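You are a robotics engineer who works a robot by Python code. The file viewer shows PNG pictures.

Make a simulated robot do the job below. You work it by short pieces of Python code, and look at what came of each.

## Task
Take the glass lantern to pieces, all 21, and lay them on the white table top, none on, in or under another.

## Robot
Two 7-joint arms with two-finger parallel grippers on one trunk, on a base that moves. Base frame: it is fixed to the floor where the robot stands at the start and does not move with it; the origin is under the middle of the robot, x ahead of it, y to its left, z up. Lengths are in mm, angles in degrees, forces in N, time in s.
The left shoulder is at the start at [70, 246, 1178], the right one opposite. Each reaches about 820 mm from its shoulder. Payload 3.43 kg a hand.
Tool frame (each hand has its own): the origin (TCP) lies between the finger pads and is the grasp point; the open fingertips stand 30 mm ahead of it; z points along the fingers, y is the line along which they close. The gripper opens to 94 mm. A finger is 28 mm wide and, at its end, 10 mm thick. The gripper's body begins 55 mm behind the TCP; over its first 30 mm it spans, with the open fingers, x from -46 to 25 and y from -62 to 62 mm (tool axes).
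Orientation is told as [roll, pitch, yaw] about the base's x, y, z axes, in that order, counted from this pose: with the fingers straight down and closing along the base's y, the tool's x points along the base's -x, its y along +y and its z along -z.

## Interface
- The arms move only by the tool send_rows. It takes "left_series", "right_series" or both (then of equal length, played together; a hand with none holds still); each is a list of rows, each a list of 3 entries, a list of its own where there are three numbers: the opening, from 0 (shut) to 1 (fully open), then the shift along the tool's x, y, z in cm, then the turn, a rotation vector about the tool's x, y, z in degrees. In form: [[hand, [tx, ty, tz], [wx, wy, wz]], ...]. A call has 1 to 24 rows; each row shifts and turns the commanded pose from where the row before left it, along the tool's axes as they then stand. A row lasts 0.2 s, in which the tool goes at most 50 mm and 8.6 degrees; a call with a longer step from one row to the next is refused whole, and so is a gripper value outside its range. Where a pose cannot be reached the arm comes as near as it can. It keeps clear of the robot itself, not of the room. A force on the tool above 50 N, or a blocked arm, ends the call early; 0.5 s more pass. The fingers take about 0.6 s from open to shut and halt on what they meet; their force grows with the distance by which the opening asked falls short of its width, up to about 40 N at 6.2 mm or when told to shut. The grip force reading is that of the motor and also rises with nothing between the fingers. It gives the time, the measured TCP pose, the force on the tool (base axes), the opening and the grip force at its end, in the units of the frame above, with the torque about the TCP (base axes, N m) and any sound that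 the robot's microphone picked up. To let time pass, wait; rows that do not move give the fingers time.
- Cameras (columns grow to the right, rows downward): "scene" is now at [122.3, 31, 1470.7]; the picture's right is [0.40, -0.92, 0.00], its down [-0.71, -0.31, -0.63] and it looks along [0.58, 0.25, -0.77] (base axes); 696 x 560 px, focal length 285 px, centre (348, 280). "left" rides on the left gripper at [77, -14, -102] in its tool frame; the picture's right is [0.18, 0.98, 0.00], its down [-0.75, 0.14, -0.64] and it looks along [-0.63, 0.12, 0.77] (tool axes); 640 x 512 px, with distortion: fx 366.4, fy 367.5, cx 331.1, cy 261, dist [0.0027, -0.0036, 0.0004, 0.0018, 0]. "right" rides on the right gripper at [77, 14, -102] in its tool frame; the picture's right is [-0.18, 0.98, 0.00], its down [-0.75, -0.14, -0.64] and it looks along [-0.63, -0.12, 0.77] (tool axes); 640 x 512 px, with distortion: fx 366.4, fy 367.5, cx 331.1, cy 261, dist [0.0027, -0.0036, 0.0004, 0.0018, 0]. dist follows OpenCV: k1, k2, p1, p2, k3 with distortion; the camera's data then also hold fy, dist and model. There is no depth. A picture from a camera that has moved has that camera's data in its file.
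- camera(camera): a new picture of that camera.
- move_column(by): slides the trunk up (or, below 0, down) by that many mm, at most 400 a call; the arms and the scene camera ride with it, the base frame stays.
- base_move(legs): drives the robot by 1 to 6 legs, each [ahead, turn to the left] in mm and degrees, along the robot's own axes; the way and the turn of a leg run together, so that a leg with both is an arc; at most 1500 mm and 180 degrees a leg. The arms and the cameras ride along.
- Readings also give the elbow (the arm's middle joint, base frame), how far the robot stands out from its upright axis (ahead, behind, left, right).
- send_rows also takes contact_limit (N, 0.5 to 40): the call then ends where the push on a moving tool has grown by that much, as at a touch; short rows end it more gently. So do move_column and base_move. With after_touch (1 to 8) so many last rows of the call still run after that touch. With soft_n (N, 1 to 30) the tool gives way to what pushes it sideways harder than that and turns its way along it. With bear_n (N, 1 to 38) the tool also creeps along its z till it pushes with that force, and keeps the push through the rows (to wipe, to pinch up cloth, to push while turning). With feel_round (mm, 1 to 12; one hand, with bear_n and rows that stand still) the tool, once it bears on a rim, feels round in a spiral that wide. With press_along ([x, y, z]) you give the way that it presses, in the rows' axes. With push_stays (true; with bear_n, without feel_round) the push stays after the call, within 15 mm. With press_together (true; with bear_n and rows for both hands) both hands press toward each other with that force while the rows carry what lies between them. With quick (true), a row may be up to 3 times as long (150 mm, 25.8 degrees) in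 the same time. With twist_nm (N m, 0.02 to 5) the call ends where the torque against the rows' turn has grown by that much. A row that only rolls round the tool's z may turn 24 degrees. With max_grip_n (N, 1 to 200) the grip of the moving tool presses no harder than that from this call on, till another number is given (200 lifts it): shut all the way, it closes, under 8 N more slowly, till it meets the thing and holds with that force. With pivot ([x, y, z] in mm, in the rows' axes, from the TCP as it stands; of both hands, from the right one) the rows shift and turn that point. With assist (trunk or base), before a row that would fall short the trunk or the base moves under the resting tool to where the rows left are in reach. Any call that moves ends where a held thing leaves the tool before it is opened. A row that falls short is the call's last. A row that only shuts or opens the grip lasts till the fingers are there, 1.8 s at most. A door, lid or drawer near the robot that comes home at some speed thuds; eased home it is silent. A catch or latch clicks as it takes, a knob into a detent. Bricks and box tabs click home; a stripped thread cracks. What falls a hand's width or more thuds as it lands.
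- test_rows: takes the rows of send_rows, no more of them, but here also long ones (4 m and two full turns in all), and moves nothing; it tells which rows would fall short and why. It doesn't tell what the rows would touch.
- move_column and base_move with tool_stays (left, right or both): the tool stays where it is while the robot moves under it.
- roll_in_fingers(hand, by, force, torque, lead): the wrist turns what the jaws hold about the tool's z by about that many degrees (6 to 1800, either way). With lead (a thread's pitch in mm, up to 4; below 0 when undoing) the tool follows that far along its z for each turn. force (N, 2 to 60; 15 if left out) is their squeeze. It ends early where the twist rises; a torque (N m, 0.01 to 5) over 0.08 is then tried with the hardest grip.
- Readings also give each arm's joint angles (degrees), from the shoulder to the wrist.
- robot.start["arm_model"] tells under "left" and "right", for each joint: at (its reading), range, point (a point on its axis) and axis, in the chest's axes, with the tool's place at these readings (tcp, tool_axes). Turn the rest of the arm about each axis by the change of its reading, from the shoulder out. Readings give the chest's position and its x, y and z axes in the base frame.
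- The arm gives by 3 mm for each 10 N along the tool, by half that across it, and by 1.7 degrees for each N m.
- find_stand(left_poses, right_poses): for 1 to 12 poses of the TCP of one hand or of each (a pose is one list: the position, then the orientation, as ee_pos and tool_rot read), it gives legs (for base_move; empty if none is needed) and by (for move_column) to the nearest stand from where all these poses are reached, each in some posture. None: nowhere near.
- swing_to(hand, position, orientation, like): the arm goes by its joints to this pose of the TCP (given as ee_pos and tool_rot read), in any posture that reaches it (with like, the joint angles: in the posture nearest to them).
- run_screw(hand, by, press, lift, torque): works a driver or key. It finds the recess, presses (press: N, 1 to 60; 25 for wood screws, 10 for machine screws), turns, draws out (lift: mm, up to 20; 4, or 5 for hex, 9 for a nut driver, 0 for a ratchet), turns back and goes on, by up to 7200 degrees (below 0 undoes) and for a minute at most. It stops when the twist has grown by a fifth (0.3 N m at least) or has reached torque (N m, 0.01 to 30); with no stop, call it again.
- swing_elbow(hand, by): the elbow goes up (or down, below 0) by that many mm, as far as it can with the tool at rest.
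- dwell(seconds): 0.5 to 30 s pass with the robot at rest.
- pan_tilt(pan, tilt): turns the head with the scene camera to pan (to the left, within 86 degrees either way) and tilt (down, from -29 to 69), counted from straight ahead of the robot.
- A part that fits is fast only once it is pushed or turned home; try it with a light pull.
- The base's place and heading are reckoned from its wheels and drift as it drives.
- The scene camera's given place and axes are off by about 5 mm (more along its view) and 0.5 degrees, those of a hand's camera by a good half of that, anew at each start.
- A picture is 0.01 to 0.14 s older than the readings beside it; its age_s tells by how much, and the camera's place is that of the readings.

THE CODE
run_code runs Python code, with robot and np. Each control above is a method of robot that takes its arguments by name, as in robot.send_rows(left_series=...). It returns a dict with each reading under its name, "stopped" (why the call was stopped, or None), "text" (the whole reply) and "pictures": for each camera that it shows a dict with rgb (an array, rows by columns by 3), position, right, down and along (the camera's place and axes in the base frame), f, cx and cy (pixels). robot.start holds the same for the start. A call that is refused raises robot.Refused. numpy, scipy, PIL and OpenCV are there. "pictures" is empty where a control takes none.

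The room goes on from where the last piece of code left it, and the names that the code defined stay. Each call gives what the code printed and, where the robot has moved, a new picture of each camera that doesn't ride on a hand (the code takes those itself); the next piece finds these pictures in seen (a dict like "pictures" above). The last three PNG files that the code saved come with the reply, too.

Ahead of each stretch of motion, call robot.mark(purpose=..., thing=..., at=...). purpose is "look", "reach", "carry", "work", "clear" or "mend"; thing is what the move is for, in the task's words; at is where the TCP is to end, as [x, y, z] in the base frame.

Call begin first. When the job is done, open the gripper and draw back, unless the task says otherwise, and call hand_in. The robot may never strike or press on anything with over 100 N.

Request:
begin()

```text
The code runs in /workdir/runs/start0.
clock: 0.0
left_ee_pos: [506.3, 278.2, 1182.3]
left_tool_rot: [0.1, 0.0, 0.1]
left_wrist_force: [0.1, -0.2, -0.3]
left_torque: [-0.05, 0.0, 0.01]
left_width: 93.9
left_grip_force: 0.0
left_joint angles: [162.5, 19.3, 11.9, 91.6, 3.8, -89.6, 38.6]
left_elbow: [183.6, 337.3, 1433.2]
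right_ee_pos: [474.2, -116.3, 1171.0]
right_tool_rot: [0.0, -0.1, -0.2]
right_wrist_force: [-0.2, -0.7, 0.0]
right_torque: [-0.01, 0.03, 0.01]
right_width: 94.2
right_grip_force: 0.0
right_joint angles: [145.5, 26.2, 51.1, 96.0, 107.6, 97.7, -161.2]
right_elbow: [236.0, -354.9, 1392.1]
trunk travel left (down, up): [-758.0, 82.0]
robot x, y, heading: [-0.2, -1.8, -0.2]
stands out: [565.0, 272.0, 403.0, 431.0]
chest position: [1.2, 0.1, 1177.6]
chest axes: [[1.0, 0.0, -0.0001], [0.0, 1.0, 0.0], [0.0001, 0.0, 1.0]]
head pan, tilt: [23.3, 50.8]
at 0 s; pictures: scene
```

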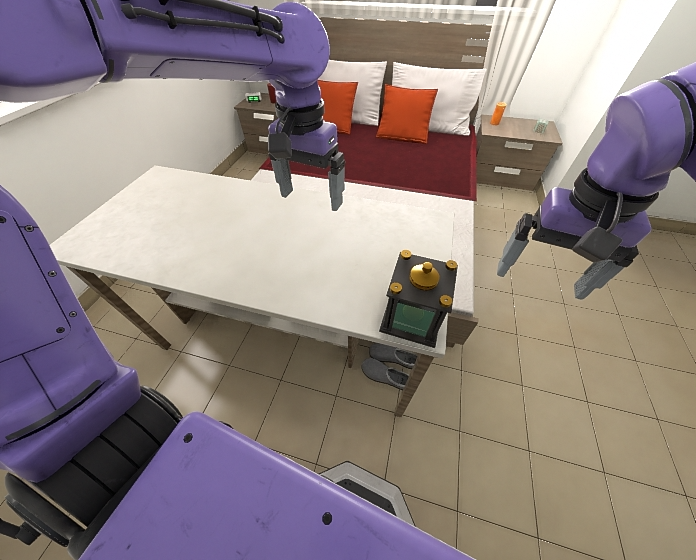

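```python
from PIL import Image
import cv2, json
print(robot.start.keys())
for k,v in robot.start.items():
    if k not in('pictures','text'): print(k,v)
P={}
for c in ['scene','left','right']:
    r=robot.camera(camera=c)
    P[c]=r['pictures'][c]
    print(c,{k:v for k,v in P[c].items() if k!='rgb'})
    Image.fromarray(P[c]['rgb']).save(c+'.png')
im=Image.fromarray(P['scene']['rgb']).crop((360,230,490,370)).resize((910,980),Image.LANCZOS);im.save('scene.png')
```

```text
dict_keys(['stopped', 'text', 'clock', 'left_ee_pos', 'left_tool_rot', 'left_wrist_force', 'left_torque', 'left_width', 'left_grip_force', 'left_joint angles', 'left_elbow', 'right_ee_pos', 'right_tool_rot', 'right_wrist_force', 'right_torque', 'right_width', 'right_grip_force', 'right_joint angles', 'right_elbow', 'trunk travel left (down, up)', 'robot x, y, heading', 'stands out', 'chest position', 'chest axes', 'head pan, tilt', 'pictures', 'arm_model'])
stopped None
clock 0.0
left_ee_pos [506.3, 278.2, 1182.3]
left_tool_rot [0.1, 0.0, 0.1]
left_wrist_force [0.1, -0.2, -0.3]
left_torque [-0.05, 0.0, 0.01]
left_width 93.9
left_grip_force 0.0
left_joint angles [162.5, 19.3, 11.9, 91.6, 3.8, -89.6, 38.6]
left_elbow [183.6, 337.3, 1433.2]
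right_ee_pos [474.2, -116.3, 1171.0]
right_tool_rot [0.0, -0.1, -0.2]
right_wrist_force [-0.2, -0.7, 0.0]
right_torque [-0.01, 0.03, 0.01]
right_width 94.2
right_grip_force 0.0
right_joint angles [145.5, 26.2, 51.1, 96.0, 107.6, 97.7, -161.2]
right_elbow [236.0, -354.9, 1392.1]
trunk travel left (down, up) [-758.0, 82.0]
robot x, y, heading [-0.2, -1.8, -0.2]
stands out [565.0, 272.0, 403.0, 431.0]
chest position [1.2, 0.1, 1177.6]
chest axes [[1.0, 0.0, -0.0001], [0.0, 1.0, 0.0], [0.0001, 0.0, 1.0]]
head pan, tilt [23.3, 50.8]
arm_model {'left': {'at': [162.46, 19.32, 11.87, 91.62, 3.84, -89.58, 38.57], 'range': [[-66.0, 170.0], [-23.0, 147.0], [-147.0, 147.0], [2.0, 144.0], [-164.0, 164.0], [-164.0, 164.0], [-172.0, 172.0]], 'point': [[69.8, 177.0, 0.1], [69.8, 246.2, 0.1], [94.5, 275.0, 78.3], [180.4, 336.2, 253.8], [290.8, 324.1, 253.0], [505.8, 277.8, 195.0], [505.8, 277.9, 140.0]], 'axis': [[0.0, -1.0, 0.0], [-0.9536, 0.0, 0.3012], [-0.2842, -0.3308, -0.8999], [0.0987, 0.9235, -0.3706], [-0.9453, 0.2034, 0.2551], [-0.54, -0.6773, 0.4997], [-0.0006, -0.0002, 1.0]], 'slides': [False, False, False, False, False, False, False], 'tcp': [505.9, 277.9, 5.0], 'tool_axes': [[-1.0, -0.0002, -0.0006], [-0.0002, 1.0, 0.0002], [0.0006, 0.0002, -1.0]]}, 'right': {'at': [145.48, 26.2, 51.06, 95.97, 107.62, 97.67, -161.22], 'range': [[-66.0, 170.0], [-23.0, 147.0], [-147.0, 147.0], [2.0, 144.0], [-164.0, 164.0], [-164.0, 164.0], [-172.0, 172.0]], 'point': [[69.8, -177.1, 0.1], [69.8, -246.3, 0.1], [114.0, -284.7, 64.3], [238.2, -353.5, 212.0], [325.5, -285.2, 217.5], [474.7, -116.9, 183.5], [474.7, -116.8, 128.5]], 'axis': [[0.0, -1.0, 0.0], [0.824, 0.0, -0.5666], [0.5084, -0.4416, 0.7393], [-0.4836, 0.5639, 0.6694], [0.6558, 0.74, -0.1496], [-0.2772, 0.8205, -0.4999], [0.0003, 0.0005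, -1.0]], 'slides': [False, False, False, False, False, False, False], 'tcp': [474.8, -116.8, -6.5], 'tool_axes': [[-1.0, 0.0018, -0.0003], [0.0017, 1.0, 0.0005], [0.0003, 0.0005, -1.0]]}}
scene {'position': array([ 122.3,   31. , 1470.7]), 'right': array([ 0.395 , -0.9187,  0.    ]), 'down': array([-0.7119, -0.3061, -0.6321]), 'along': array([ 0.5807,  0.2497, -0.7749]), 'f': 285.4, 'cx': 348.0, 'cy': 280.0, 'age_s': 0.048}
left {'position': array([ 429.4,  263. , 1283.3]), 'right': array([-1.832e-01,  9.831e-01, -2.000e-04]), 'down': array([0.7536, 0.1406, 0.642 ]), 'along': array([ 0.6312,  0.1175, -0.7667]), 'f': 366.4, 'cx': 331.1, 'cy': 261.0, 'fy': 367.5, 'dist': array([ 0.0027, -0.0036,  0.0004,  0.0018,  0.    ]), 'model': 'radial', 'age_s': 0.045}
right {'position': array([ 397.2, -103. , 1271.5]), 'right': array([ 1.853e-01,  9.827e-01, -7.000e-04]), 'down': array([ 0.7535, -0.1416,  0.642 ]), 'along': array([ 0.6308, -0.1195, -0.7667]), 'f': 366.4, 'cx': 331.1, 'cy': 261.0, 'fy': 367.5, 'dist': array([ 0.0027, -0.0036,  0.0004,  0.0018,  0.    ]), 'model': 'radial', 'age_s': 0.053}
at 0 s; pictures: left.png, right.png, scene.png
```

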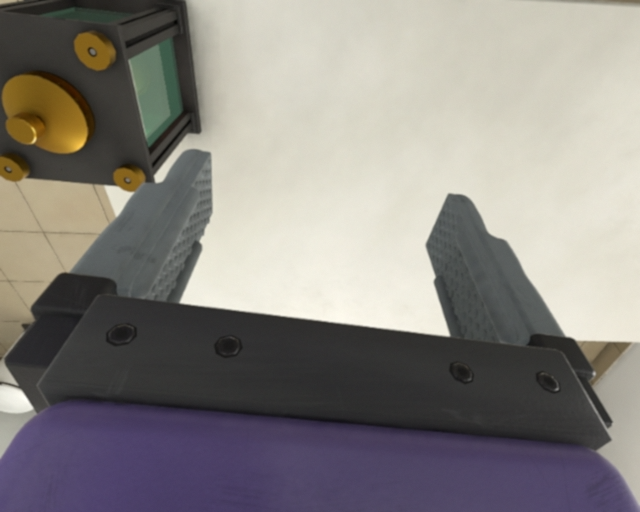

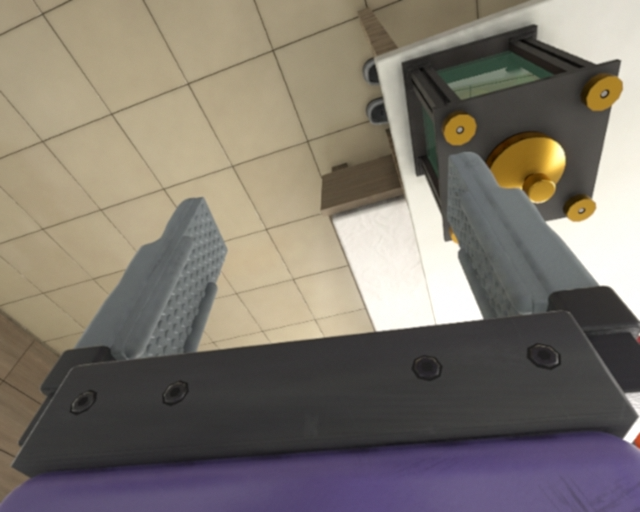

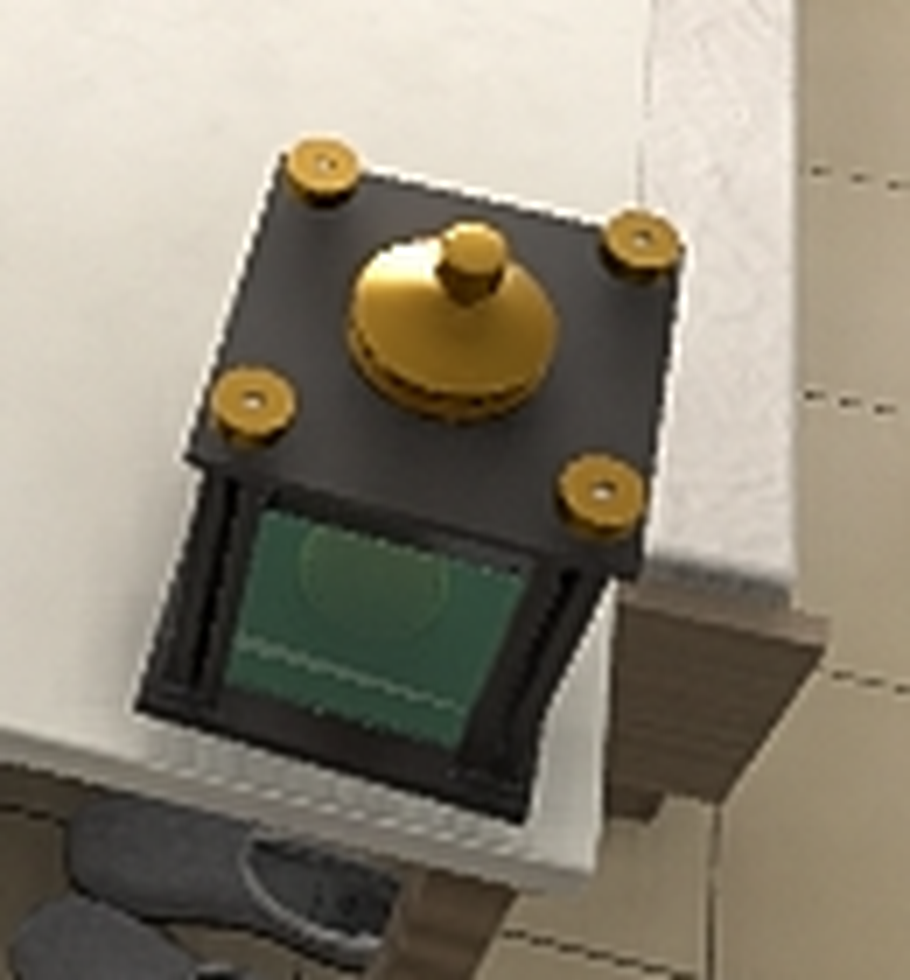

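```python
def crop(p,box,s,name):
    im=Image.fromarray(p['rgb']).crop(box)
    im=im.resize((im.width*s,im.height*s),Image.BICUBIC)
    a=np.array(im).astype(float)/255
    a=(a**0.65*255).astype(np.uint8).copy()
    st=20 if (box[2]-box[0])>120 else 10
    if (box[2]-box[0])>330: st=50
    for x in range((box[0]//st+1)*st,box[2],st):
        X=int((x-box[0]+.5)*s); cv2.line(a,(X,0),(X,8),(255,0,0),1); cv2.putText(a,str(x),(X-12,20),0,0.4,(255,0,0),1)
    for y in range((box[1]//st+1)*st,box[3],st):
        Y=int((y-box[1]+.5)*s); cv2.line(a,(0,Y),(8,Y),(255,0,0),1); cv2.putText(a,str(y),(10,Y+4),0,0.4,(255,0,0),1)
    Image.fromarray(a).save(name)
def avg(c,n=6):
    ps=[robot.camera(camera=c)['pictures'][c] for i in range(n)]
    p=dict(ps[-1]); p['rgb']=np.mean([q['rgb'] for q in ps],0).astype(np.uint8); return p
P0={c:avg(c) for c in P}
crop(P0['left'],(0,0,220,210),5,'a.png')
crop(P0['right'],(390,10,640,260),4,'b.png')
crop(P0['scene'],(370,240,470,360),9,'c.png')
```

```text
at 0 s; pictures: a.png, b.png, c.png
```

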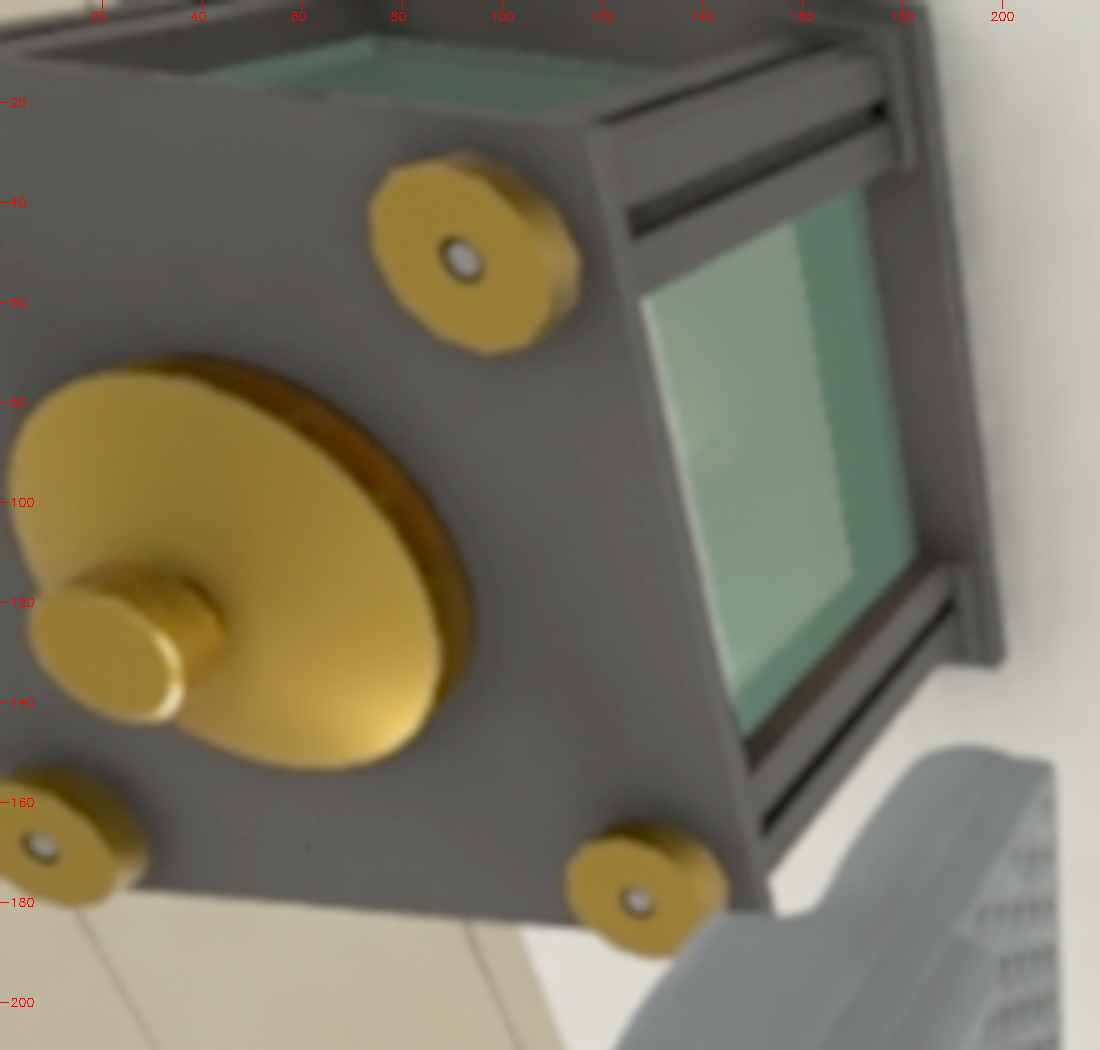

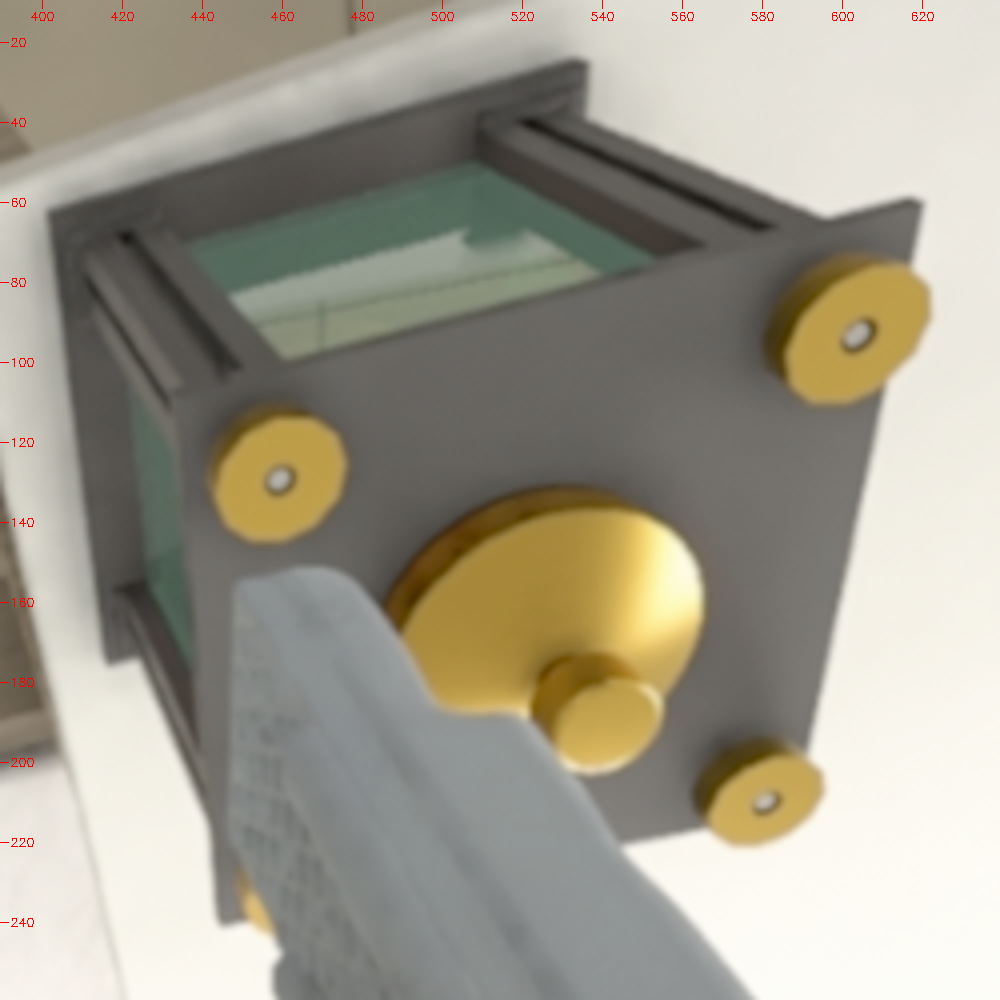

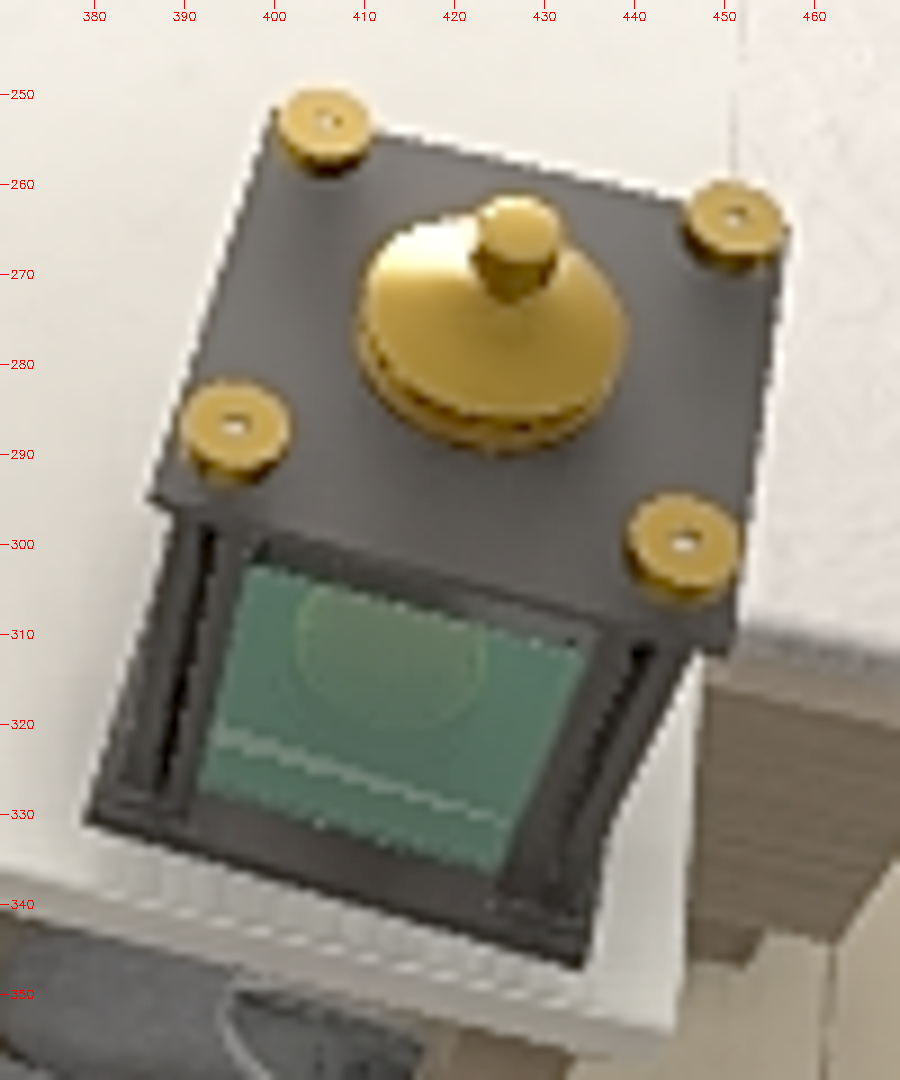

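```python
np.set_printoptions(precision=1,suppress=True,linewidth=150)
def KD(p):
    K=np.array([[p['f'],0,p['cx']],[0,p.get('fy',p['f']),p['cy']],[0,0,1.]])
    return K,np.array(p.get('dist',np.zeros(5)),float)
def CR(p): return np.array([p['right'],p['down'],p['along']],float).T
def ray(p,uv):
    K,D=KD(p); x=cv2.undistortPoints(np.array([[uv]],float),K,D)[0,0]
    d=CR(p)@np.array([x[0],x[1],1]); return np.array(p['position'],float),d/np.linalg.norm(d)
def proj(p,X):
    K,D=KD(p); X=np.atleast_2d(np.array(X,float)); c=(X-p['position'])@CR(p)
    return cv2.projectPoints(c.reshape(-1,1,3),np.zeros(3),np.zeros(3),K,D)[0].reshape(-1,2)
def onz(p,uv,z):
    o,d=ray(p,uv); return o+d*(z-o[2])/d[2]
def tri(obs):
    A=np.zeros((3,3));b=np.zeros(3)
    for p,uv in obs:
        o,d=ray(p,uv);M=np.eye(3)-np.outer(d,d);A+=M;b+=M@o
    X=np.linalg.solve(A,b); return X,[proj(p,X)[0]-np.array(uv) for p,uv in obs]
L,Rr,S=P0['left'],P0['right'],P0['scene']
l=lambda x,y:(L,(x/5-.5,y/5-.5)); r_=lambda x,y:(Rr,(390+x/4-.5,10+y/4-.5)); s_=lambda x,y:(S,(370+x/9-.5,240+y/9-.5))
pts={'nutNL':[l(463,259),r_(857,334),s_(235,426)],'nutFL':[l(638,901),r_(766,801),s_(326,121)],'nutNR':[r_(280,480),s_(685,542)],'nutFR':[l(42,846),s_(735,219)],
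'knob':[l(103,652),r_(606,724),s_(521,230)],'roofNL':[l(588,128),r_(922,204),s_(147,495)],'roofNR':[r_(172,402),s_(733,648)],'baseNL':[r_(588,65),s_(84,820)],'baseNR':[r_(50,213),s_(587,965)]}
for k,o in pts.items():
    print(k,tri(o), tri(o[:2])[0])
```

```text
nutNL (array([520.5,  90.3, 966.4]), [array([-3.5,  1.7]), array([-1. ,  1.7]), array([-1.6,  0.9])]) [519.7  92.1 964.3]
nutFL (array([630.1,  98.7, 966.7]), [array([-2.8,  2.7]), array([-0.6,  0.9]), array([-1.5,  1.2])]) [629.5 100.3 964.4]
nutNR (array([524. , -21.2, 976.5]), [array([0.7, 0.6]), array([0.1, 0.3])]) [524.  -21.2 976.5]
nutFR (array([641.1, -12.2, 963.8]), [array([-2.3,  3.3]), array([-1. ,  1.3])]) [641.1 -12.2 963.8]
knob (array([579.5,  39.8, 999.5]), [array([-3.5,  2.6]), array([-0.8,  1.4]), array([-1.6,  1.3])]) [578.7  41.2 997.4]
roofNL (array([502.6, 105.6, 951.7]), [array([-3.4,  2.3]), array([-0.6,  1.1]), array([-1.5,  0.8])]) [501.9 107.2 949.5]
roofNR (array([509.9, -39.2, 961.7]), [array([0.9, 0.7]), array([0.2, 0.4])]) [509.9 -39.2 961.7]
baseNL (array([497.5, 103.8, 802. ]), [array([-0.3, -0.3]), array([-0.1, -0.2])]) [497.5 103.8 802. ]
baseNR (array([505.8, -41.8, 808.1]), [array([0.3, 0.2]), array([0.1, 0.1])]) [505.8 -41.8 808.1]
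at 0 s; pictures: none, as the robot has not moved
```

```python
for z in (790,800):
    print(z,[onz(S,uv,z) for uv in [(445,352),(452,197),(156,166),(50,243),(57,260),(300,320)]])
    print([onz(L,uv,z) for uv in [(400,0),(639,3),(639,341),(560,338),(105,187),(116,215)]])
    print([onz(Rr,uv,z) for uv in [(377,57),(540,1),(432,322)]])
crop(S,(30,130,500,430),2,'a.png')
```

```text
790 [array([512.3, -70.8, 790. ]), array([1195.2,   35.5,  790. ]), array([ 903.2, 1321. ,  790. ]), array([ 378.2, 1257.6,  790. ]), array([ 334.6, 1156.4,  790. ]), array([449. , 315.8, 790. ])]
[array([454.4, 344.3, 790. ]), array([408.6, 604.3, 790. ]), array([ 933.3, 1025.4,  790. ]), array([955.2, 854.3, 790. ]), array([755.5, -22.9, 790. ]), array([804.7, -15.9, 790. ])]
[array([498.3, -68. , 790. ]), array([477.4, 109.5, 790. ]), array([985.2, -10.3, 790. ])]
800 [array([506.6, -69.3, 800. ]), array([1179.5,   35.5,  800. ]), array([ 891.7, 1302. ,  800. ]), array([ 374.5, 1239.5,  800. ]), array([ 331.5, 1139.8,  800. ]), array([444.2, 311.6, 800. ])]
[array([453.8, 342.6, 800. ]), array([409. , 597.3, 800. ]), array([ 923.1, 1009.9,  800. ]), array([944.6, 842.3, 800. ]), array([748.9, -17.1, 800. ]), array([797.1, -10.2, 800. ])]
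[array([496.2, -68.8, 800. ]), array([475.7, 105. , 800. ]), array([973. , -12.3, 800. ])]
at 0 s; pictures: a.png
```

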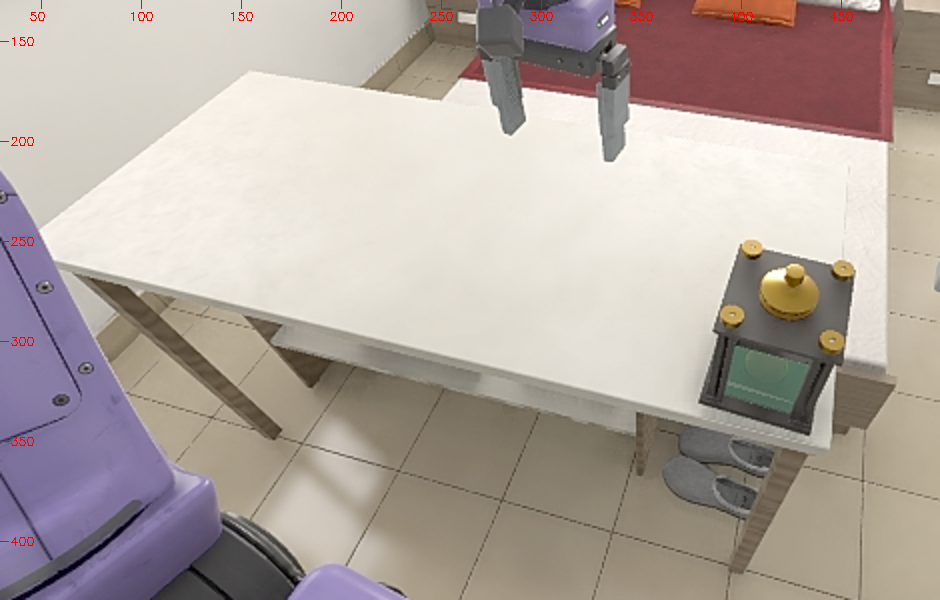

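```python
print('leg',onz(S,(399,415),0),onz(S,(167,348),0),'slipper',onz(S,(365,370),20),onz(S,(400,388),20))
for z in (100,200,300): print('base front',onz(S,(348,461),z),onz(S,(399,487),z))
from scipy.spatial.transform import Rotation as Ro, Slerp
R0=np.diag([-1.,1,-1])
def RM(rpy): return Ro.from_euler('xyz',rpy,degrees=True).as_matrix()@R0
def RPY(R): return Ro.from_matrix(R@R0).as_euler('xyz',degrees=True)
r=robot.camera(camera='left'); print(r['text'])
print(robot.find_stand(left_poses=[[641,-12,985,0,0,0],[641,-12,850,0,0,0],[641,-12,1130,0,0,0],[740,300,825,0,0,0],[520,700,825,0,0,0],[700,550,825,0,0,0]],right_poses=[[575,-30,850,0,0,0]])['text'])
print(robot.test_rows(left_series=[[1,[-10,-28,15],[0,0,0]]]))
```

```text
leg [553.1 -50.2   0. ] [ 377.5 1237.8    0. ] slipper [687.7 177.6  20. ] [670.6 -17.   20. ]
base front [272.9  95.8 100. ] [ 272.3 -120.7  100. ]
base front [261.9  91.1 200. ] [ 261.3 -109.6  200. ]
base front [251.   86.3 300. ] [250.4 -98.5 300. ]
taken
legs: [[0.0, 26.6], [167.7, 0.0], [0.0, -41.6]]
by: 0.0
{'stopped': None, 'text': 'every row is in reach', 'every row is in reach': '', 'pictures': {}}
at 0 s; pictures: scene
```

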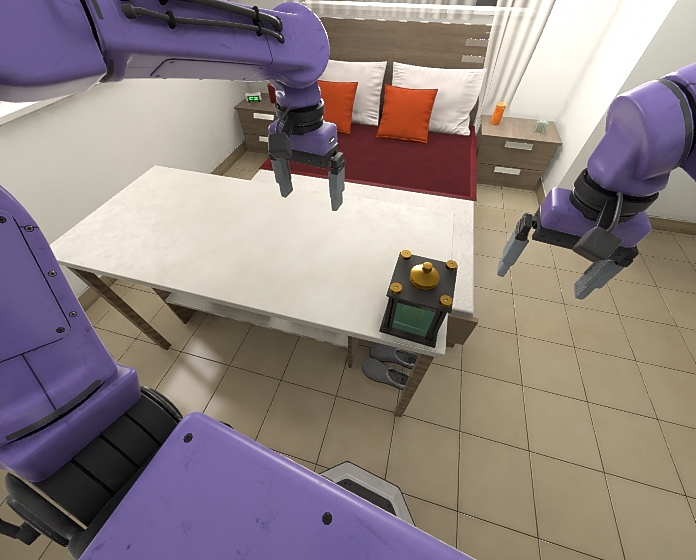

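```python
from scipy.optimize import least_squares
AM=robot.start['arm_model']
ST=dict(robot.start)
def upd(r):
    for k,v in r.items():
        if k not in('pictures',): ST[k]=v
    return r
def fk(h,q,chest=None,full=False):
    m=AM[h]; R=np.eye(3); t=np.zeros(3); pts=[]
    for i in range(7):
        a=np.array(m['axis'][i]);a=a/np.linalg.norm(a);p=np.array(m['point'][i])
        pts.append(R@p+t)
        Ri=cv2.Rodrigues(a*np.radians(q[i]-m['at'][i]))[0]
        t=t+R@(p-Ri@p); R=R@Ri
    cp,cR=chest if chest is not None else (np.array(ST['chest position']),np.array(ST['chest axes']).T)
    p=cR@(R@np.array(m['tcp'])+t)+cp; RR=cR@R@np.array(m['tool_axes']).T
    if full: return p,RR,[cR@x+cp for x in pts]
    return p,RR
def ik(h,p,R,q0,chest=None,w=0.02):
    lo,hi=np.array(AM[h]['range']).T; q0=np.clip(np.array(q0,float),lo+2.01,hi-2.01)
    def f(q):
        a,b=fk(h,q,chest); return np.r_[a-p,Ro.from_matrix(b@R.T).as_rotvec(degrees=True)*3,(q-q0)*w]
    s=least_squares(f,q0,bounds=(lo+2,hi-2),max_nfev=60); return s.x,np.linalg.norm(s.fun[:6])
def pose(h): return np.array(ST[h+'_ee_pos'],float),RM(ST[h+'_tool_rot'])
def show(h=None):
    for hh in ([h] if h else ['left','right']):
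        print(hh,'t',ST['clock'],'p',ST[hh+'_ee_pos'],'rot',ST[hh+'_tool_rot'],'F',ST[hh+'_wrist_force'],'T',ST[hh+'_torque'],'w',ST[hh+'_width'],'g',ST[hh+'_grip_force'],'q',np.round(ST[hh+'_joint angles']),'stop',ST['stopped'])
for h in('left','right'): print(fk(h,ST[h+'_joint angles']))
ch=(np.array([170,15,1178.]),Ro.from_euler('z',8,degrees=True).as_matrix())
for h,tg in (('left',[(577,38,1010),(524,-21,985),(641,-12,985),(520,90,985),(641,-12,930),(577,38,850),(641,-12,1120),(740,300,825),(520,700,825),(700,550,825),(500,250,825)]),('right',[(577,38,1010),(524,-21,985),(630,98,985),(760,30,825),(760,150,825),(600,250,825)])):
    for t in tg:
        for yaw in (0,):
            q,e=ik(h,np.array(t),RM([0,0,yaw]),ST[h+'_joint angles'],ch); print(h,t,yaw,q,round(e,1),fk(h,q,ch,True)[2][3])
```

```text
(array([ 507.2,  277.9, 1183. ]), array([[-1.,  0.,  0.],
       [ 0.,  1.,  0.],
       [-0.,  0., -1.]]))
(array([ 475.8, -116.5, 1171.2]), array([[-1.,  0.,  0.],
       [ 0.,  1.,  0.],
       [-0.,  0., -1.]]))
left (577, 38, 1010) 0 [151.9 -15.5  37.8 102.5   6.3 -54.3  52.1] 0.0 [ 366.4  195.3 1408.9]
left (524, -21, 985) 0 [152.4 -21.   47.1 104.4   2.6 -49.6  62.9] 0.0 [ 360.2  165.1 1401.4]
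left (641, -12, 985) 0 [134.7 -21.   37.9  79.5   0.3 -63.6  60. ] 0.0 [ 423.5  177.3 1347.1]
left (520, 90, 985) 0 [157.4  -9.9  36.7 120.7   0.6 -41.5  48.5] 0.0 [ 343.5  219.9 1429.3]
left (641, -12, 930) 0 [126.1 -21.   37.6  78.4  -9.6 -58.4  63. ] 0.0 [ 446.5  180.6 1314.4]
left (577, 38, 850) 0 [126.1 -21.   31.9  97.  -19.7 -35.8  61.7] 0.0 [ 447.7  183.1 1313.8]
left (641, -12, 1120) 0 [149.1 -19.8  38.1  73.9  18.7 -83.4  59.8] 0.0 [ 375.9  175.9 1394.6]
left (740, 300, 825) 0 [106.3   5.1  15.4  64.3  -9.4 -52.5  22.3] 0.0 [ 485.   325.9 1231.9]
left (520, 700, 825) 0 [118.2  59.5   3.8  65.  -24.  -55.9 -19.8] 0.0 [ 314.   534.7 1222.3]
left (700, 550, 825) 0 [100.3  29.9  13.8  49.1  -7.2 -61.8  -3.6] 0.0 [ 438.8  440.8 1195.5]
left (500, 250, 825) 0 [131.4  -7.    8.3 126.2 -16.8  -5.9  22.4] 0.0 [ 442.7  261.9 1345.6]
right (577, 38, 1010) 0 [ 131.6   17.5   53.8  112.3  104.1   70.5 -118.9] 0.0 [ 503.8 -251.7 1353.1]
right (524, -21, 985) 0 [ 133.6   28.4   50.8  130.1   95.2   66.7 -109. ] 0.0 [ 493.  -307.1 1347.9]
right (630, 98, 985) 0 [ 122.4    5.4   53.8   92.   105.9   72.5 -125.6] 0.0 [ 526.2 -187.  1318.9]
right (760, 30, 825) 0 [  95.5    4.7   46.    60.   102.3   66.7 -146.3] 0.0 [ 561.9 -181.  1185.2]
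right (760, 150, 825) 0 [  75.5  -21.    72.4   13.9   73.2   86.8 -161.5] 3.8 [ 502.5  -55.6 1104.1]
right (600, 250, 825) 0 [  79.2  -21.    70.3   48.1   68.4   84.9 -126.3] 0.1 [ 506.7  -55.3 1119.4]
at 0 s; pictures: none, as the robot has not moved
```

```python
robot.mark(purpose="reach",thing="glass lantern",at=[624,337,1182])
r=upd(robot.base_move(legs=[[150,6]])); print(r['text'])
P1={c:avg(c) for c in P}
Image.fromarray(P1['left']['rgb']).save('a.png');Image.fromarray(P1['right']['rgb']).save('b.png')
```

```text
clock: 1.9
left_ee_pos: [633.9, 337.5, 1181.1]
left_tool_rot: [0.1, 0.0, 6.0]
left_wrist_force: [-0.2, 0.5, 0.3]
left_torque: [0.0, 0.04, 0.03]
left_width: 93.9
left_grip_force: 0.1
left_joint angles: [162.5, 19.3, 11.9, 91.6, 3.8, -89.6, 38.6]
left_elbow: [301.9, 361.2, 1434.6]
right_ee_pos: [643.8, -59.0, 1170.4]
right_tool_rot: [0.0, 0.1, 6.0]
right_wrist_force: [-0.3, 0.4, -0.9]
right_torque: [0.01, 0.0, 0.01]
right_width: 94.2
right_grip_force: 0.0
right_joint angles: [145.5, 26.2, 51.1, 96.0, 107.6, 97.7, -161.2]
right_elbow: [431.5, -321.5, 1392.1]
trunk travel left (down, up): [-758.0, 82.0]
robot x, y, heading: [156.5, 8.6, 5.9]
stands out: [568.0, 272.0, 403.0, 431.0]
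chest position: [160.0, 7.3, 1178.4]
chest axes: [[0.9945, 0.1045, -0.0019], [-0.1045, 0.9945, -0.0002], [0.0018, 0.0004, 1.0]]
head pan, tilt: [23.3, 50.8]
at 2 s; pictures: scene, a.png, b.png
```

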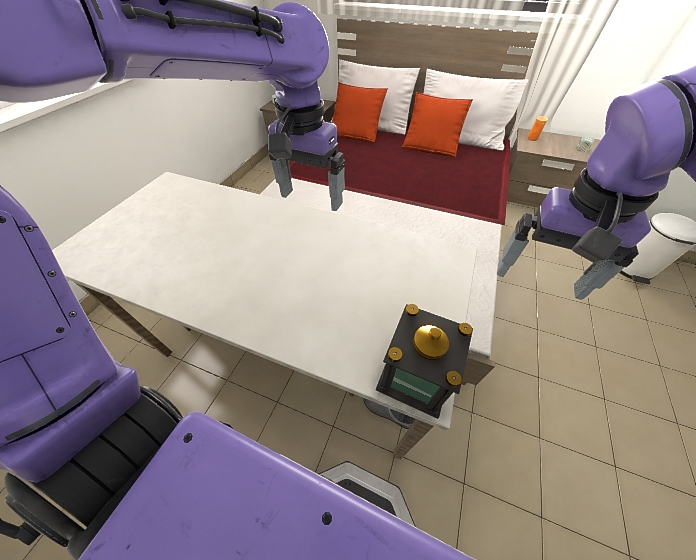

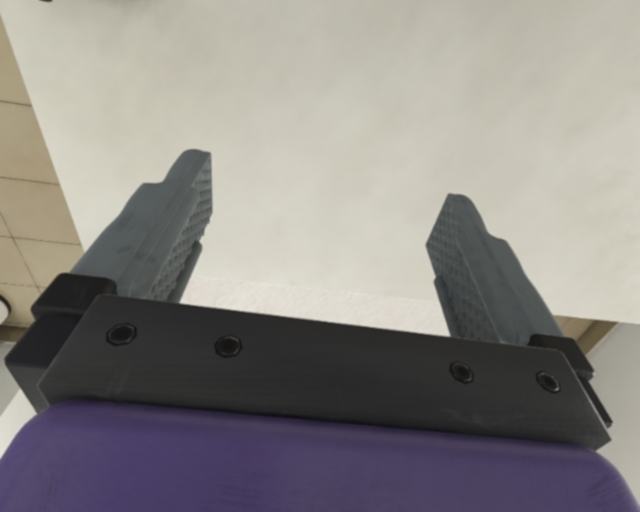

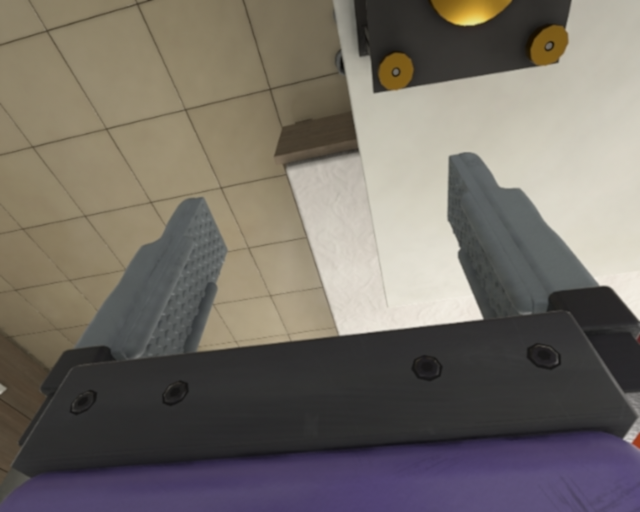

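```python
crop(P1['scene'],(370,295,480,425),8,'a.png');crop(P1['right'],(340,0,580,110),4,'b.png')
```

```text
at 2 s; pictures: a.png, b.png
```

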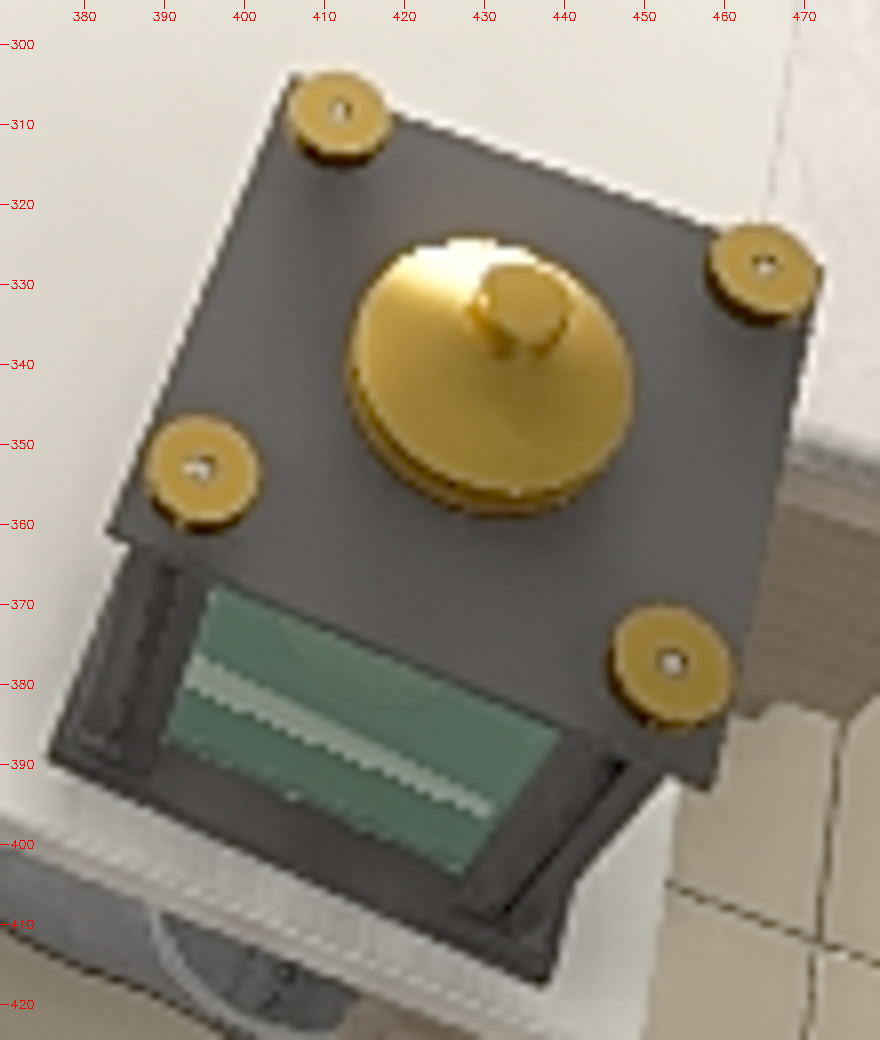

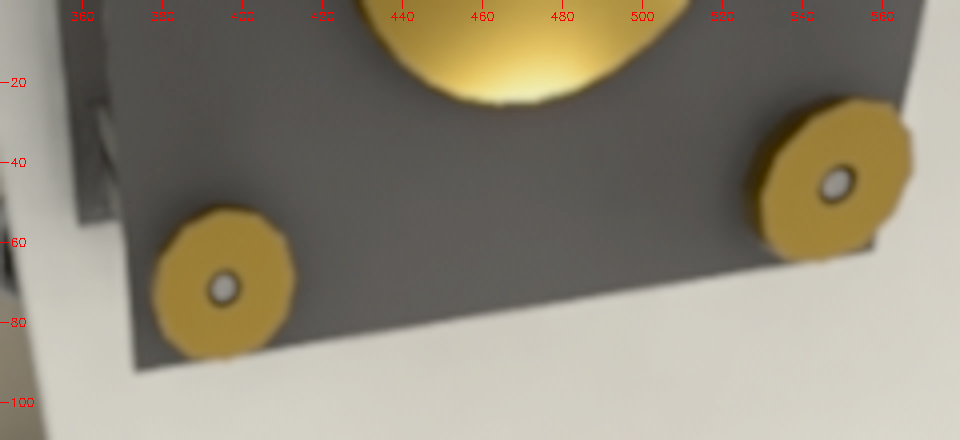

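```python
s1=lambda x,y:(P1['scene'],(370+x/8-.5,295+y/8-.5)); r1=lambda x,y:(P1['right'],(340+x/4-.5,y/4-.5))
for c in P: P0[c]['cam']=c;P0[c]['stand']=0;P1[c]['cam']=c;P1[c]['stand']=1
OBS=[]
for k,o in pts.items():
    for p,uv in o: OBS.append((k,p,uv))
for k,(p,uv) in [('nutFL',s1(341,111)),('nutFR',s1(765,265)),('nutNL',s1(201,468)),('nutNR',s1(673,663)),('knob',s1(525,304)),('roofNL',s1(105,531)),('roofNR',s1(713,787)),('baseNL',s1(47,757)),('baseNR',s1(550,982)),('nutFR',r1(224,288)),('nutFL',r1(837,184)),('roofFR',r1(135,372)),('roofFL',r1(875,250)),('baseFR',r1(78,226))]: OBS.append((k,p,uv))
SG={'NL':(-1,1),'NR':(-1,-1),'FL':(1,1),'FR':(1,-1)}
names=['cx','cy','yaw','a','zn','b','zr','c','zb','zk']
def mpt(k,m):
    if k=='knob': return np.array([m[0],m[1],m[9]])
    h,z={'nut':(m[3],m[4]),'roof':(m[5],m[6]),'base':(m[7],m[8])}[k[:-2]]; s=SG[k[-2:]]
    return Ro.from_euler('z',m[2],degrees=True).apply([s[0]*h,s[1]*h,0])+[m[0],m[1],z]
def corr(p,e,od=None):
    q=dict(p);R=CR(p); u,_,vt=np.linalg.svd(R);R=u@vt; pos=np.array(p['position'])+R@e[:3]; R=R@Ro.from_rotvec(e[3:],degrees=True).as_matrix()
    if od is not None and p.get('stand',1)==0:
        Z=Ro.from_euler('z',od[2],degrees=True).as_matrix(); pos=Z@pos+[od[0],od[1],0];R=Z@R
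    q['position']=pos;q['right'],q['down'],q['along']=R.T; return q
CI={'scene':0,'left':1,'right':2}
def ba():
    global M,CE,OD
    def f(x):
        m=x[:10];e=x[10:28].reshape(3,6);od=x[28:31];res=[]
        for k,p,uv in OBS: res+=list((proj(corr(p,e[CI[p['cam']]],od),mpt(k,m))[0]-uv)/(0.5 if k[:3]=='nut' else 1))
        return np.r_[res,e[0]/[4,4,6,.4,.4,.4],e[1]/[2,2,3,.25,.25,.25],e[2]/[2,2,3,.25,.25,.25],od/[4,3,.4]]
    s=least_squares(f,np.r_[578,40,4.5,55,966,73,952,73,802,999,np.zeros(21)])
    sd=np.sqrt(np.diag(np.linalg.inv(s.jac.T@s.jac)))
    M=s.x[:10];CE={c:s.x[10+6*i:16+6*i] for c,i in CI.items()};OD=s.x[28:]
    print({n:(round(a,1),round(b,1)) for n,a,b in zip(names,M.tolist(),sd.tolist())});print({c:np.round(v,2).tolist() for c,v in CE.items()},OD,'rms',np.sqrt(np.mean(s.fun**2)),np.abs(s.fun).max())
ba()
GR={'left':1.0,'right':1.0}
def plan(h,wps,v=42,w=7.5,blend=40,start=None,n=None,ramp=1.6):
    """wps: list of (pos,R or None,opening mm or None) -> list of poses"""
    p,R=start if start is not None else pose(h); g=GR[h]
    Ps=[p];Rs=[R];Gs=[g]
    for a in wps:
        Ps.append(np.array(a[0],float)); Rs.append(Rs[-1] if a[1] is None else a[1]); Gs.append(Gs[-1] if len(a)<3 or a[2] is None else a[2]/94)
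    Q=[Ro.from_matrix(x).as_quat() for x in Rs]
    for i in range(1,len(Q)):
        if Q[i]@Q[i-1]<0:Q[i]=-Q[i]
    X=[np.r_[a,b,c] for a,b,c in zip(Ps,Q,Gs)]
    def ln(a,b): return max(np.linalg.norm(a[:3]-b[:3])/v,np.degrees((Ro.from_quat(a[3:7]).inv()*Ro.from_quat(b[3:7])).magnitude())/w,1e-6)
    D=[X[0]]
    for i in range(1,len(X)):
        if i<len(X)-1:
            bl=blend[i-1] if hasattr(blend,'__len__') else blend
            fa=min(.5,bl/v/ln(X[i-1],X[i]));fb=min(.5,bl/v/ln(X[i],X[i+1]))
            A=X[i]+(X[i-1]-X[i])*fa;B=X[i]+(X[i+1]-X[i])*fb;s=D[-1]
            D+=[s+(A-s)*t for t in np.linspace(0,1,31)[1:]]
            D+=[(1-t)**2*A+2*t*(1-t)*X[i]+t*t*B for t in np.linspace(0,1,16)[1:]]
        else:
            s=D[-1];D+=[s+(X[i]-s)*t for t in np.linspace(0,1,31)[1:]]
    D=np.array(D);S_=np.r_[0,np.cumsum([ln(D[i],D[i+1]) for i in range(len(D)-1)])]
    N=max(int(np.ceil(S_[-1]+min(ramp,np.sqrt(S_[-1]*ramp)))),1,n or 0); ra=min(ramp,N/2)
    tt=np.linspace(0,N,N*20+1);vel=np.minimum(1,np.minimum(tt,N-tt)/ra);cs=np.r_[0,np.cumsum((vel[1:]+vel[:-1])/2)];cs=cs[::20]/cs[-1]*S_[-1]
    out=[]
    for s in cs:
        x=np.array([np.interp(s,S_,D[:,j]) for j in range(8)]); out.append((x[:3],Ro.from_quat(x[3:7]).as_matrix(),float(np.clip(x[7],0,1))))
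    return out
def torows(pl):
    return [[round(b[2],4),(a[1].T@(b[0]-a[0])/10).round(4).tolist(),Ro.from_matrix(a[1].T@b[1]).as_rotvec(degrees=True).round(4).tolist()] for a,b in zip(pl[:-1],pl[1:])]
def send(rows,**kw):
    n=len(next(iter(rows.values())))
    for i in range(0,n,24):
        r=upd(robot.send_rows(**{h+'_series':x[i:i+24] for h,x in rows.items()},**kw))
        for h,x in rows.items(): GR[h]=x[i:i+24][-1][0]
        ex=[ln for ln in r['text'].split('\n') if not ln.startswith(('left_','right_','clock','trunk','robot x','stands','chest','head'))]
        if ex: print('>>',ex)
        if r['stopped']: print('STOPPED',r['stopped']);break
    return r
def go(h,wps,kw={},**k): return send({h:torows(plan(h,wps,**k))},**kw)
def test(h,wps,**k):
    rows=torows(plan(h,wps,**k)); print(len(rows),robot.test_rows(**{h+'_series':rows[:24]})['text'])
def snap(c,n=4):
    p=avg(c,n);p['cam']=c;p['stand']=1
    if c!='scene': p['tool']=pose(c)
    return p
def C(p): return corr(p,CE[p['cam']],OD)
wr=[([520,-195,965],RM([75,0,0]))]; wl=[([M[0]-15,M[1]+15,1075],RM([0,0,M[2]]),50)]
test('right',wr);test('left',wl)
def simq(h,pl,q=None):
    q=np.array(ST[h+'_joint angles']) if q is None else q;out=[]
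    for p,R,g in pl: q,e=ik(h,p,R,q);out.append(np.r_[q,e,fk(h,q,None,True)[2][3]])
    return np.array(out)
print(simq('right',plan('right',wr))[::3])
```

```text
{'cx': (578.6, 1.9), 'cy': (41.1, 1.7), 'yaw': (4.5, 0.2), 'a': (55.0, 0.4), 'zn': (965.3, 3.4), 'b': (71.6, 0.6), 'zr': (950.5, 3.6), 'c': (74.2, 0.7), 'zb': (790.9, 5.3), 'zk': (998.4, 3.3)}
{'scene': [-3.11, 0.35, 2.04, -0.21, -0.08, 0.28], 'left': [-0.28, 0.65, -1.77, -0.05, -0.08, -0.07], 'right': [-0.43, -0.31, 1.71, 0.07, 0.11, -0.08]} [0.2 0.9 0. ] rms 0.40322132660073823 1.2197874371861417
12 right hand would fall short: row 9, 10, 11, 12 (row 9: joint 7 at its end (1 is at the shoulder); short by 8.0 mm and 2.0 degrees; another posture of the arm reaches the last pose; with assist the robot looks for a place from which the rows are in reach)
9 every row is in reach
[[ 145.5   26.2   51.1   96.1  107.6   97.6 -161.1    0.   434.3 -319.4 1389.9]
 [ 143.8   46.2   50.5  112.7  109.9   81.3 -153.4    0.   418.2 -407.4 1342.2]
 [ 140.    74.2   44.4  127.2  109.9   67.1 -157.3    0.   363.3 -493.4 1240.5]
 [ 159.   118.4   18.2  132.1   90.1   81.5 -170.     9.8  262.  -490.2 1047.4]
 [ 143.8  131.4   25.7  133.8   90.    79.1 -170.    53.1  193.  -463.9 1016.1]]
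at 2 s; pictures: scene
```

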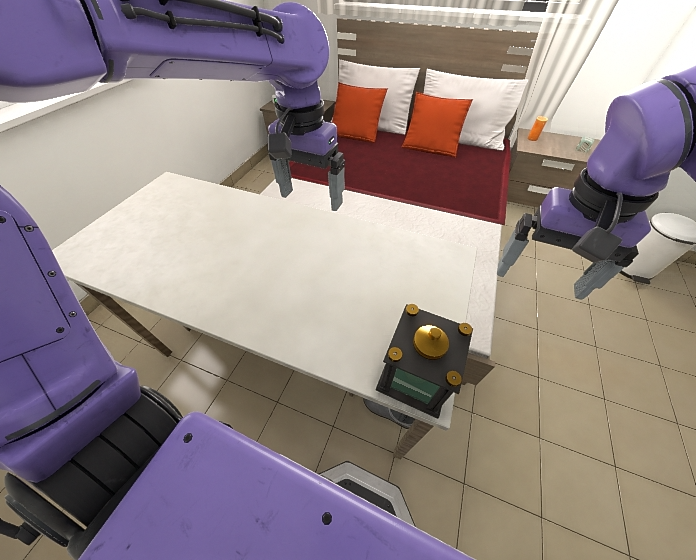

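```python
wr=[([520,-200,985],RM([0,-85,68]))]
test('right',wr)
print(simq('right',plan('right',wr))[::3])
CAMT={'left':(np.array([77,-14,-102.]),np.array([[0.18,0.98,0],[-0.75,0.14,-0.64],[-0.63,0.12,0.77]]).T),'right':(np.array([77,14,-102.]),np.array([[-0.18,0.98,0],[-0.75,-0.14,-0.64],[-0.63,-0.12,0.77]]).T)}
def vcam(h,p,R):
    q=dict(P1[h]);q['position']=np.array(p)+R@CAMT[h][0];q['right'],q['down'],q['along']=(R@CAMT[h][1]).T;return q
ks=['knob','nutNL','nutFL','nutNR','nutFR','baseNR','baseFR','baseNL']
print(proj(vcam('right',*wr[0]),[mpt(k,M) for k in ks]+[[600,400,790],[500,300,790]]))
print(proj(vcam('left',*wl[0][:2]),[mpt(k,M) for k in ks]))
a=plan('right',wr);b=plan('left',wl,n=len(a)-1)
for x,y in zip(a,b):print(x[0],y[0])
```

```text
16 right hand would fall short: row 8, 9, 10, 11, 12, 13, 14, 15, 16 (row 8: joint 4 at its end (1 is at the shoulder); short by 7.0 mm and 3.0 degrees; another posture of the arm reaches the last pose; with assist the robot looks for a place from which the rows are in reach)
[[ 145.5   26.2   51.1   96.1  107.6   97.6 -161.1    0.   434.3 -319.4 1389.9]
 [ 148.6   41.9   50.6  115.7  101.4   79.5 -153.6    0.   409.5 -391.5 1365.4]
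 [ 152.5   65.4   43.1  136.3   85.    62.5 -151.3    0.   364.9 -475.1 1291.4]
 [ 168.    88.    16.2  142.    77.8   52.5 -170.    25.7  317.  -514.6 1190.4]
 [ 168.    37.1  -28.   142.    87.5  -53.2 -140.7   19.3  346.5 -407.4 1390.7]
 [ 160.3   53.1  -37.6  136.    79.5  -69.9 -155.2    0.   356.2 -463.6 1320.3]]
[[ 377.   106.4]
 [ 453.1   45.5]
 [ 343.5   61.5]
 [ 417.    73.6]
 [ 286.7   88.7]
 [ 428.3 -418.9]
 [ 164.8 -231. ]
 [ 491.7 -268.2]
 [ 424.2 -132.5]
 [ 503.9 -185.7]]
[[296.5 173.1]
 [418.   67. ]
 [367.  234.6]
 [203.7  21.5]
 [209.8 210.5]
 [236.3 -40.3]
 [233.7 135.5]
 [409.8   0.1]]
[ 643.8  -59.  1170.4] [ 633.9  337.5 1181.1]
[ 640.8  -62.5 1165.9] [ 632.4  331.4 1178.8]
[ 632.4  -72.  1153.3] [ 628.   314.1 1172.3]
[ 623.3  -82.3 1139.8] [ 623.2  294.5 1164.9]
[ 614.7  -92.2 1126.8] [ 618.3  275.  1157.5]
[ 606.3 -101.8 1114.2] [ 613.4  255.4 1150.2]
[ 598.  -111.1 1101.9] [ 608.5  235.9 1142.8]
[ 589.9 -120.3 1089.7] [ 603.6  216.3 1135.4]
[ 581.9 -129.5 1077.7] [ 598.8  196.8 1128. ]
[ 573.9 -138.7 1065.7] [ 593.9  177.3 1120.7]
[ 565.8 -147.9 1053.5] [ 589.   157.7 1113.3]
[ 557.5 -157.2 1041.2] [ 584.1  138.2 1105.9]
[ 549.1 -166.8 1028.6] [ 579.2  118.6 1098.6]
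[ 540.5 -176.7 1015.6] [ 574.4   99.1 1091.2]
[ 531.4 -187.  1002.1] [ 569.5   79.6 1083.8]
[ 523.  -196.5  989.5] [ 565.2   62.2 1077.3]
[ 520. -200.  985.] [ 563.6   56.1 1075. ]
at 2 s; pictures: scene
```

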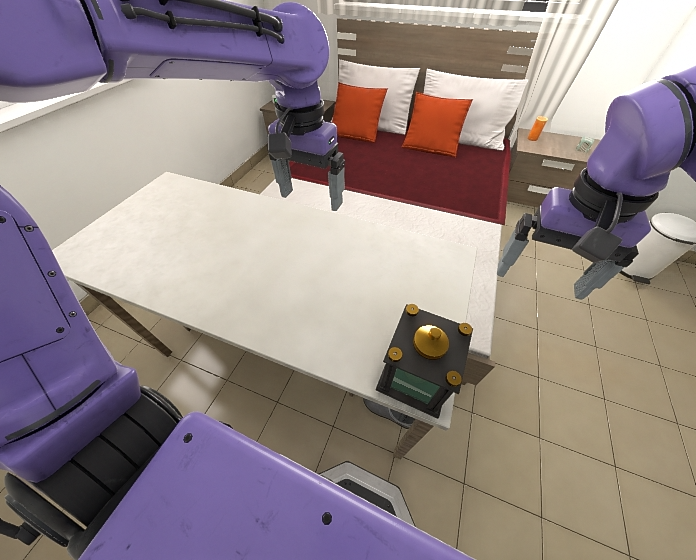

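```python
wr=[([550,-205,950],RM([0,-45,72]))]
test('right',wr)
print(simq('right',plan('right',wr))[::3])
print(proj(vcam('right',*wr[0]),[mpt(k,M) for k in ks]+[[600,400,790],[500,300,790]]))
```

```text
13 right hand would fall short: row 7, 8, 9, 10, 11, 12, 13 (row 7: joint 7 at its end (1 is at the shoulder); short by 7.0 mm and 2.0 degrees; another posture of the arm reaches the last pose; with assist the robot looks for a place from which the rows are in reach)
[[ 145.5   26.2   51.1   96.1  107.6   97.6 -161.1    0.   434.3 -319.4 1389.9]
 [ 146.6   40.4   49.7  113.6  102.1   82.3 -161.     0.   417.9 -384.6 1364.1]
 [ 148.1   60.8   41.7  130.9   90.2   67.6 -169.4    0.   382.6 -461.6 1301. ]
 [ 168.    56.4    4.3  142.    87.4   31.1 -170.    26.   342.9 -462.3 1330.8]
 [ 160.5   30.7  -21.8  137.5   66.4  -34.6 -141.8    0.   378.8 -375.5 1398.4]]
[[418.2 316.5]
 [479.9 274.3]
 [382.2 287.4]
 [460.2 276.1]
 [338.3 292.5]
 [444.4  45.6]
 [288.  115. ]
 [474.3 116.2]
 [429.8 190.6]
 [482.1 162.6]]
at 2 s; pictures: scene
```

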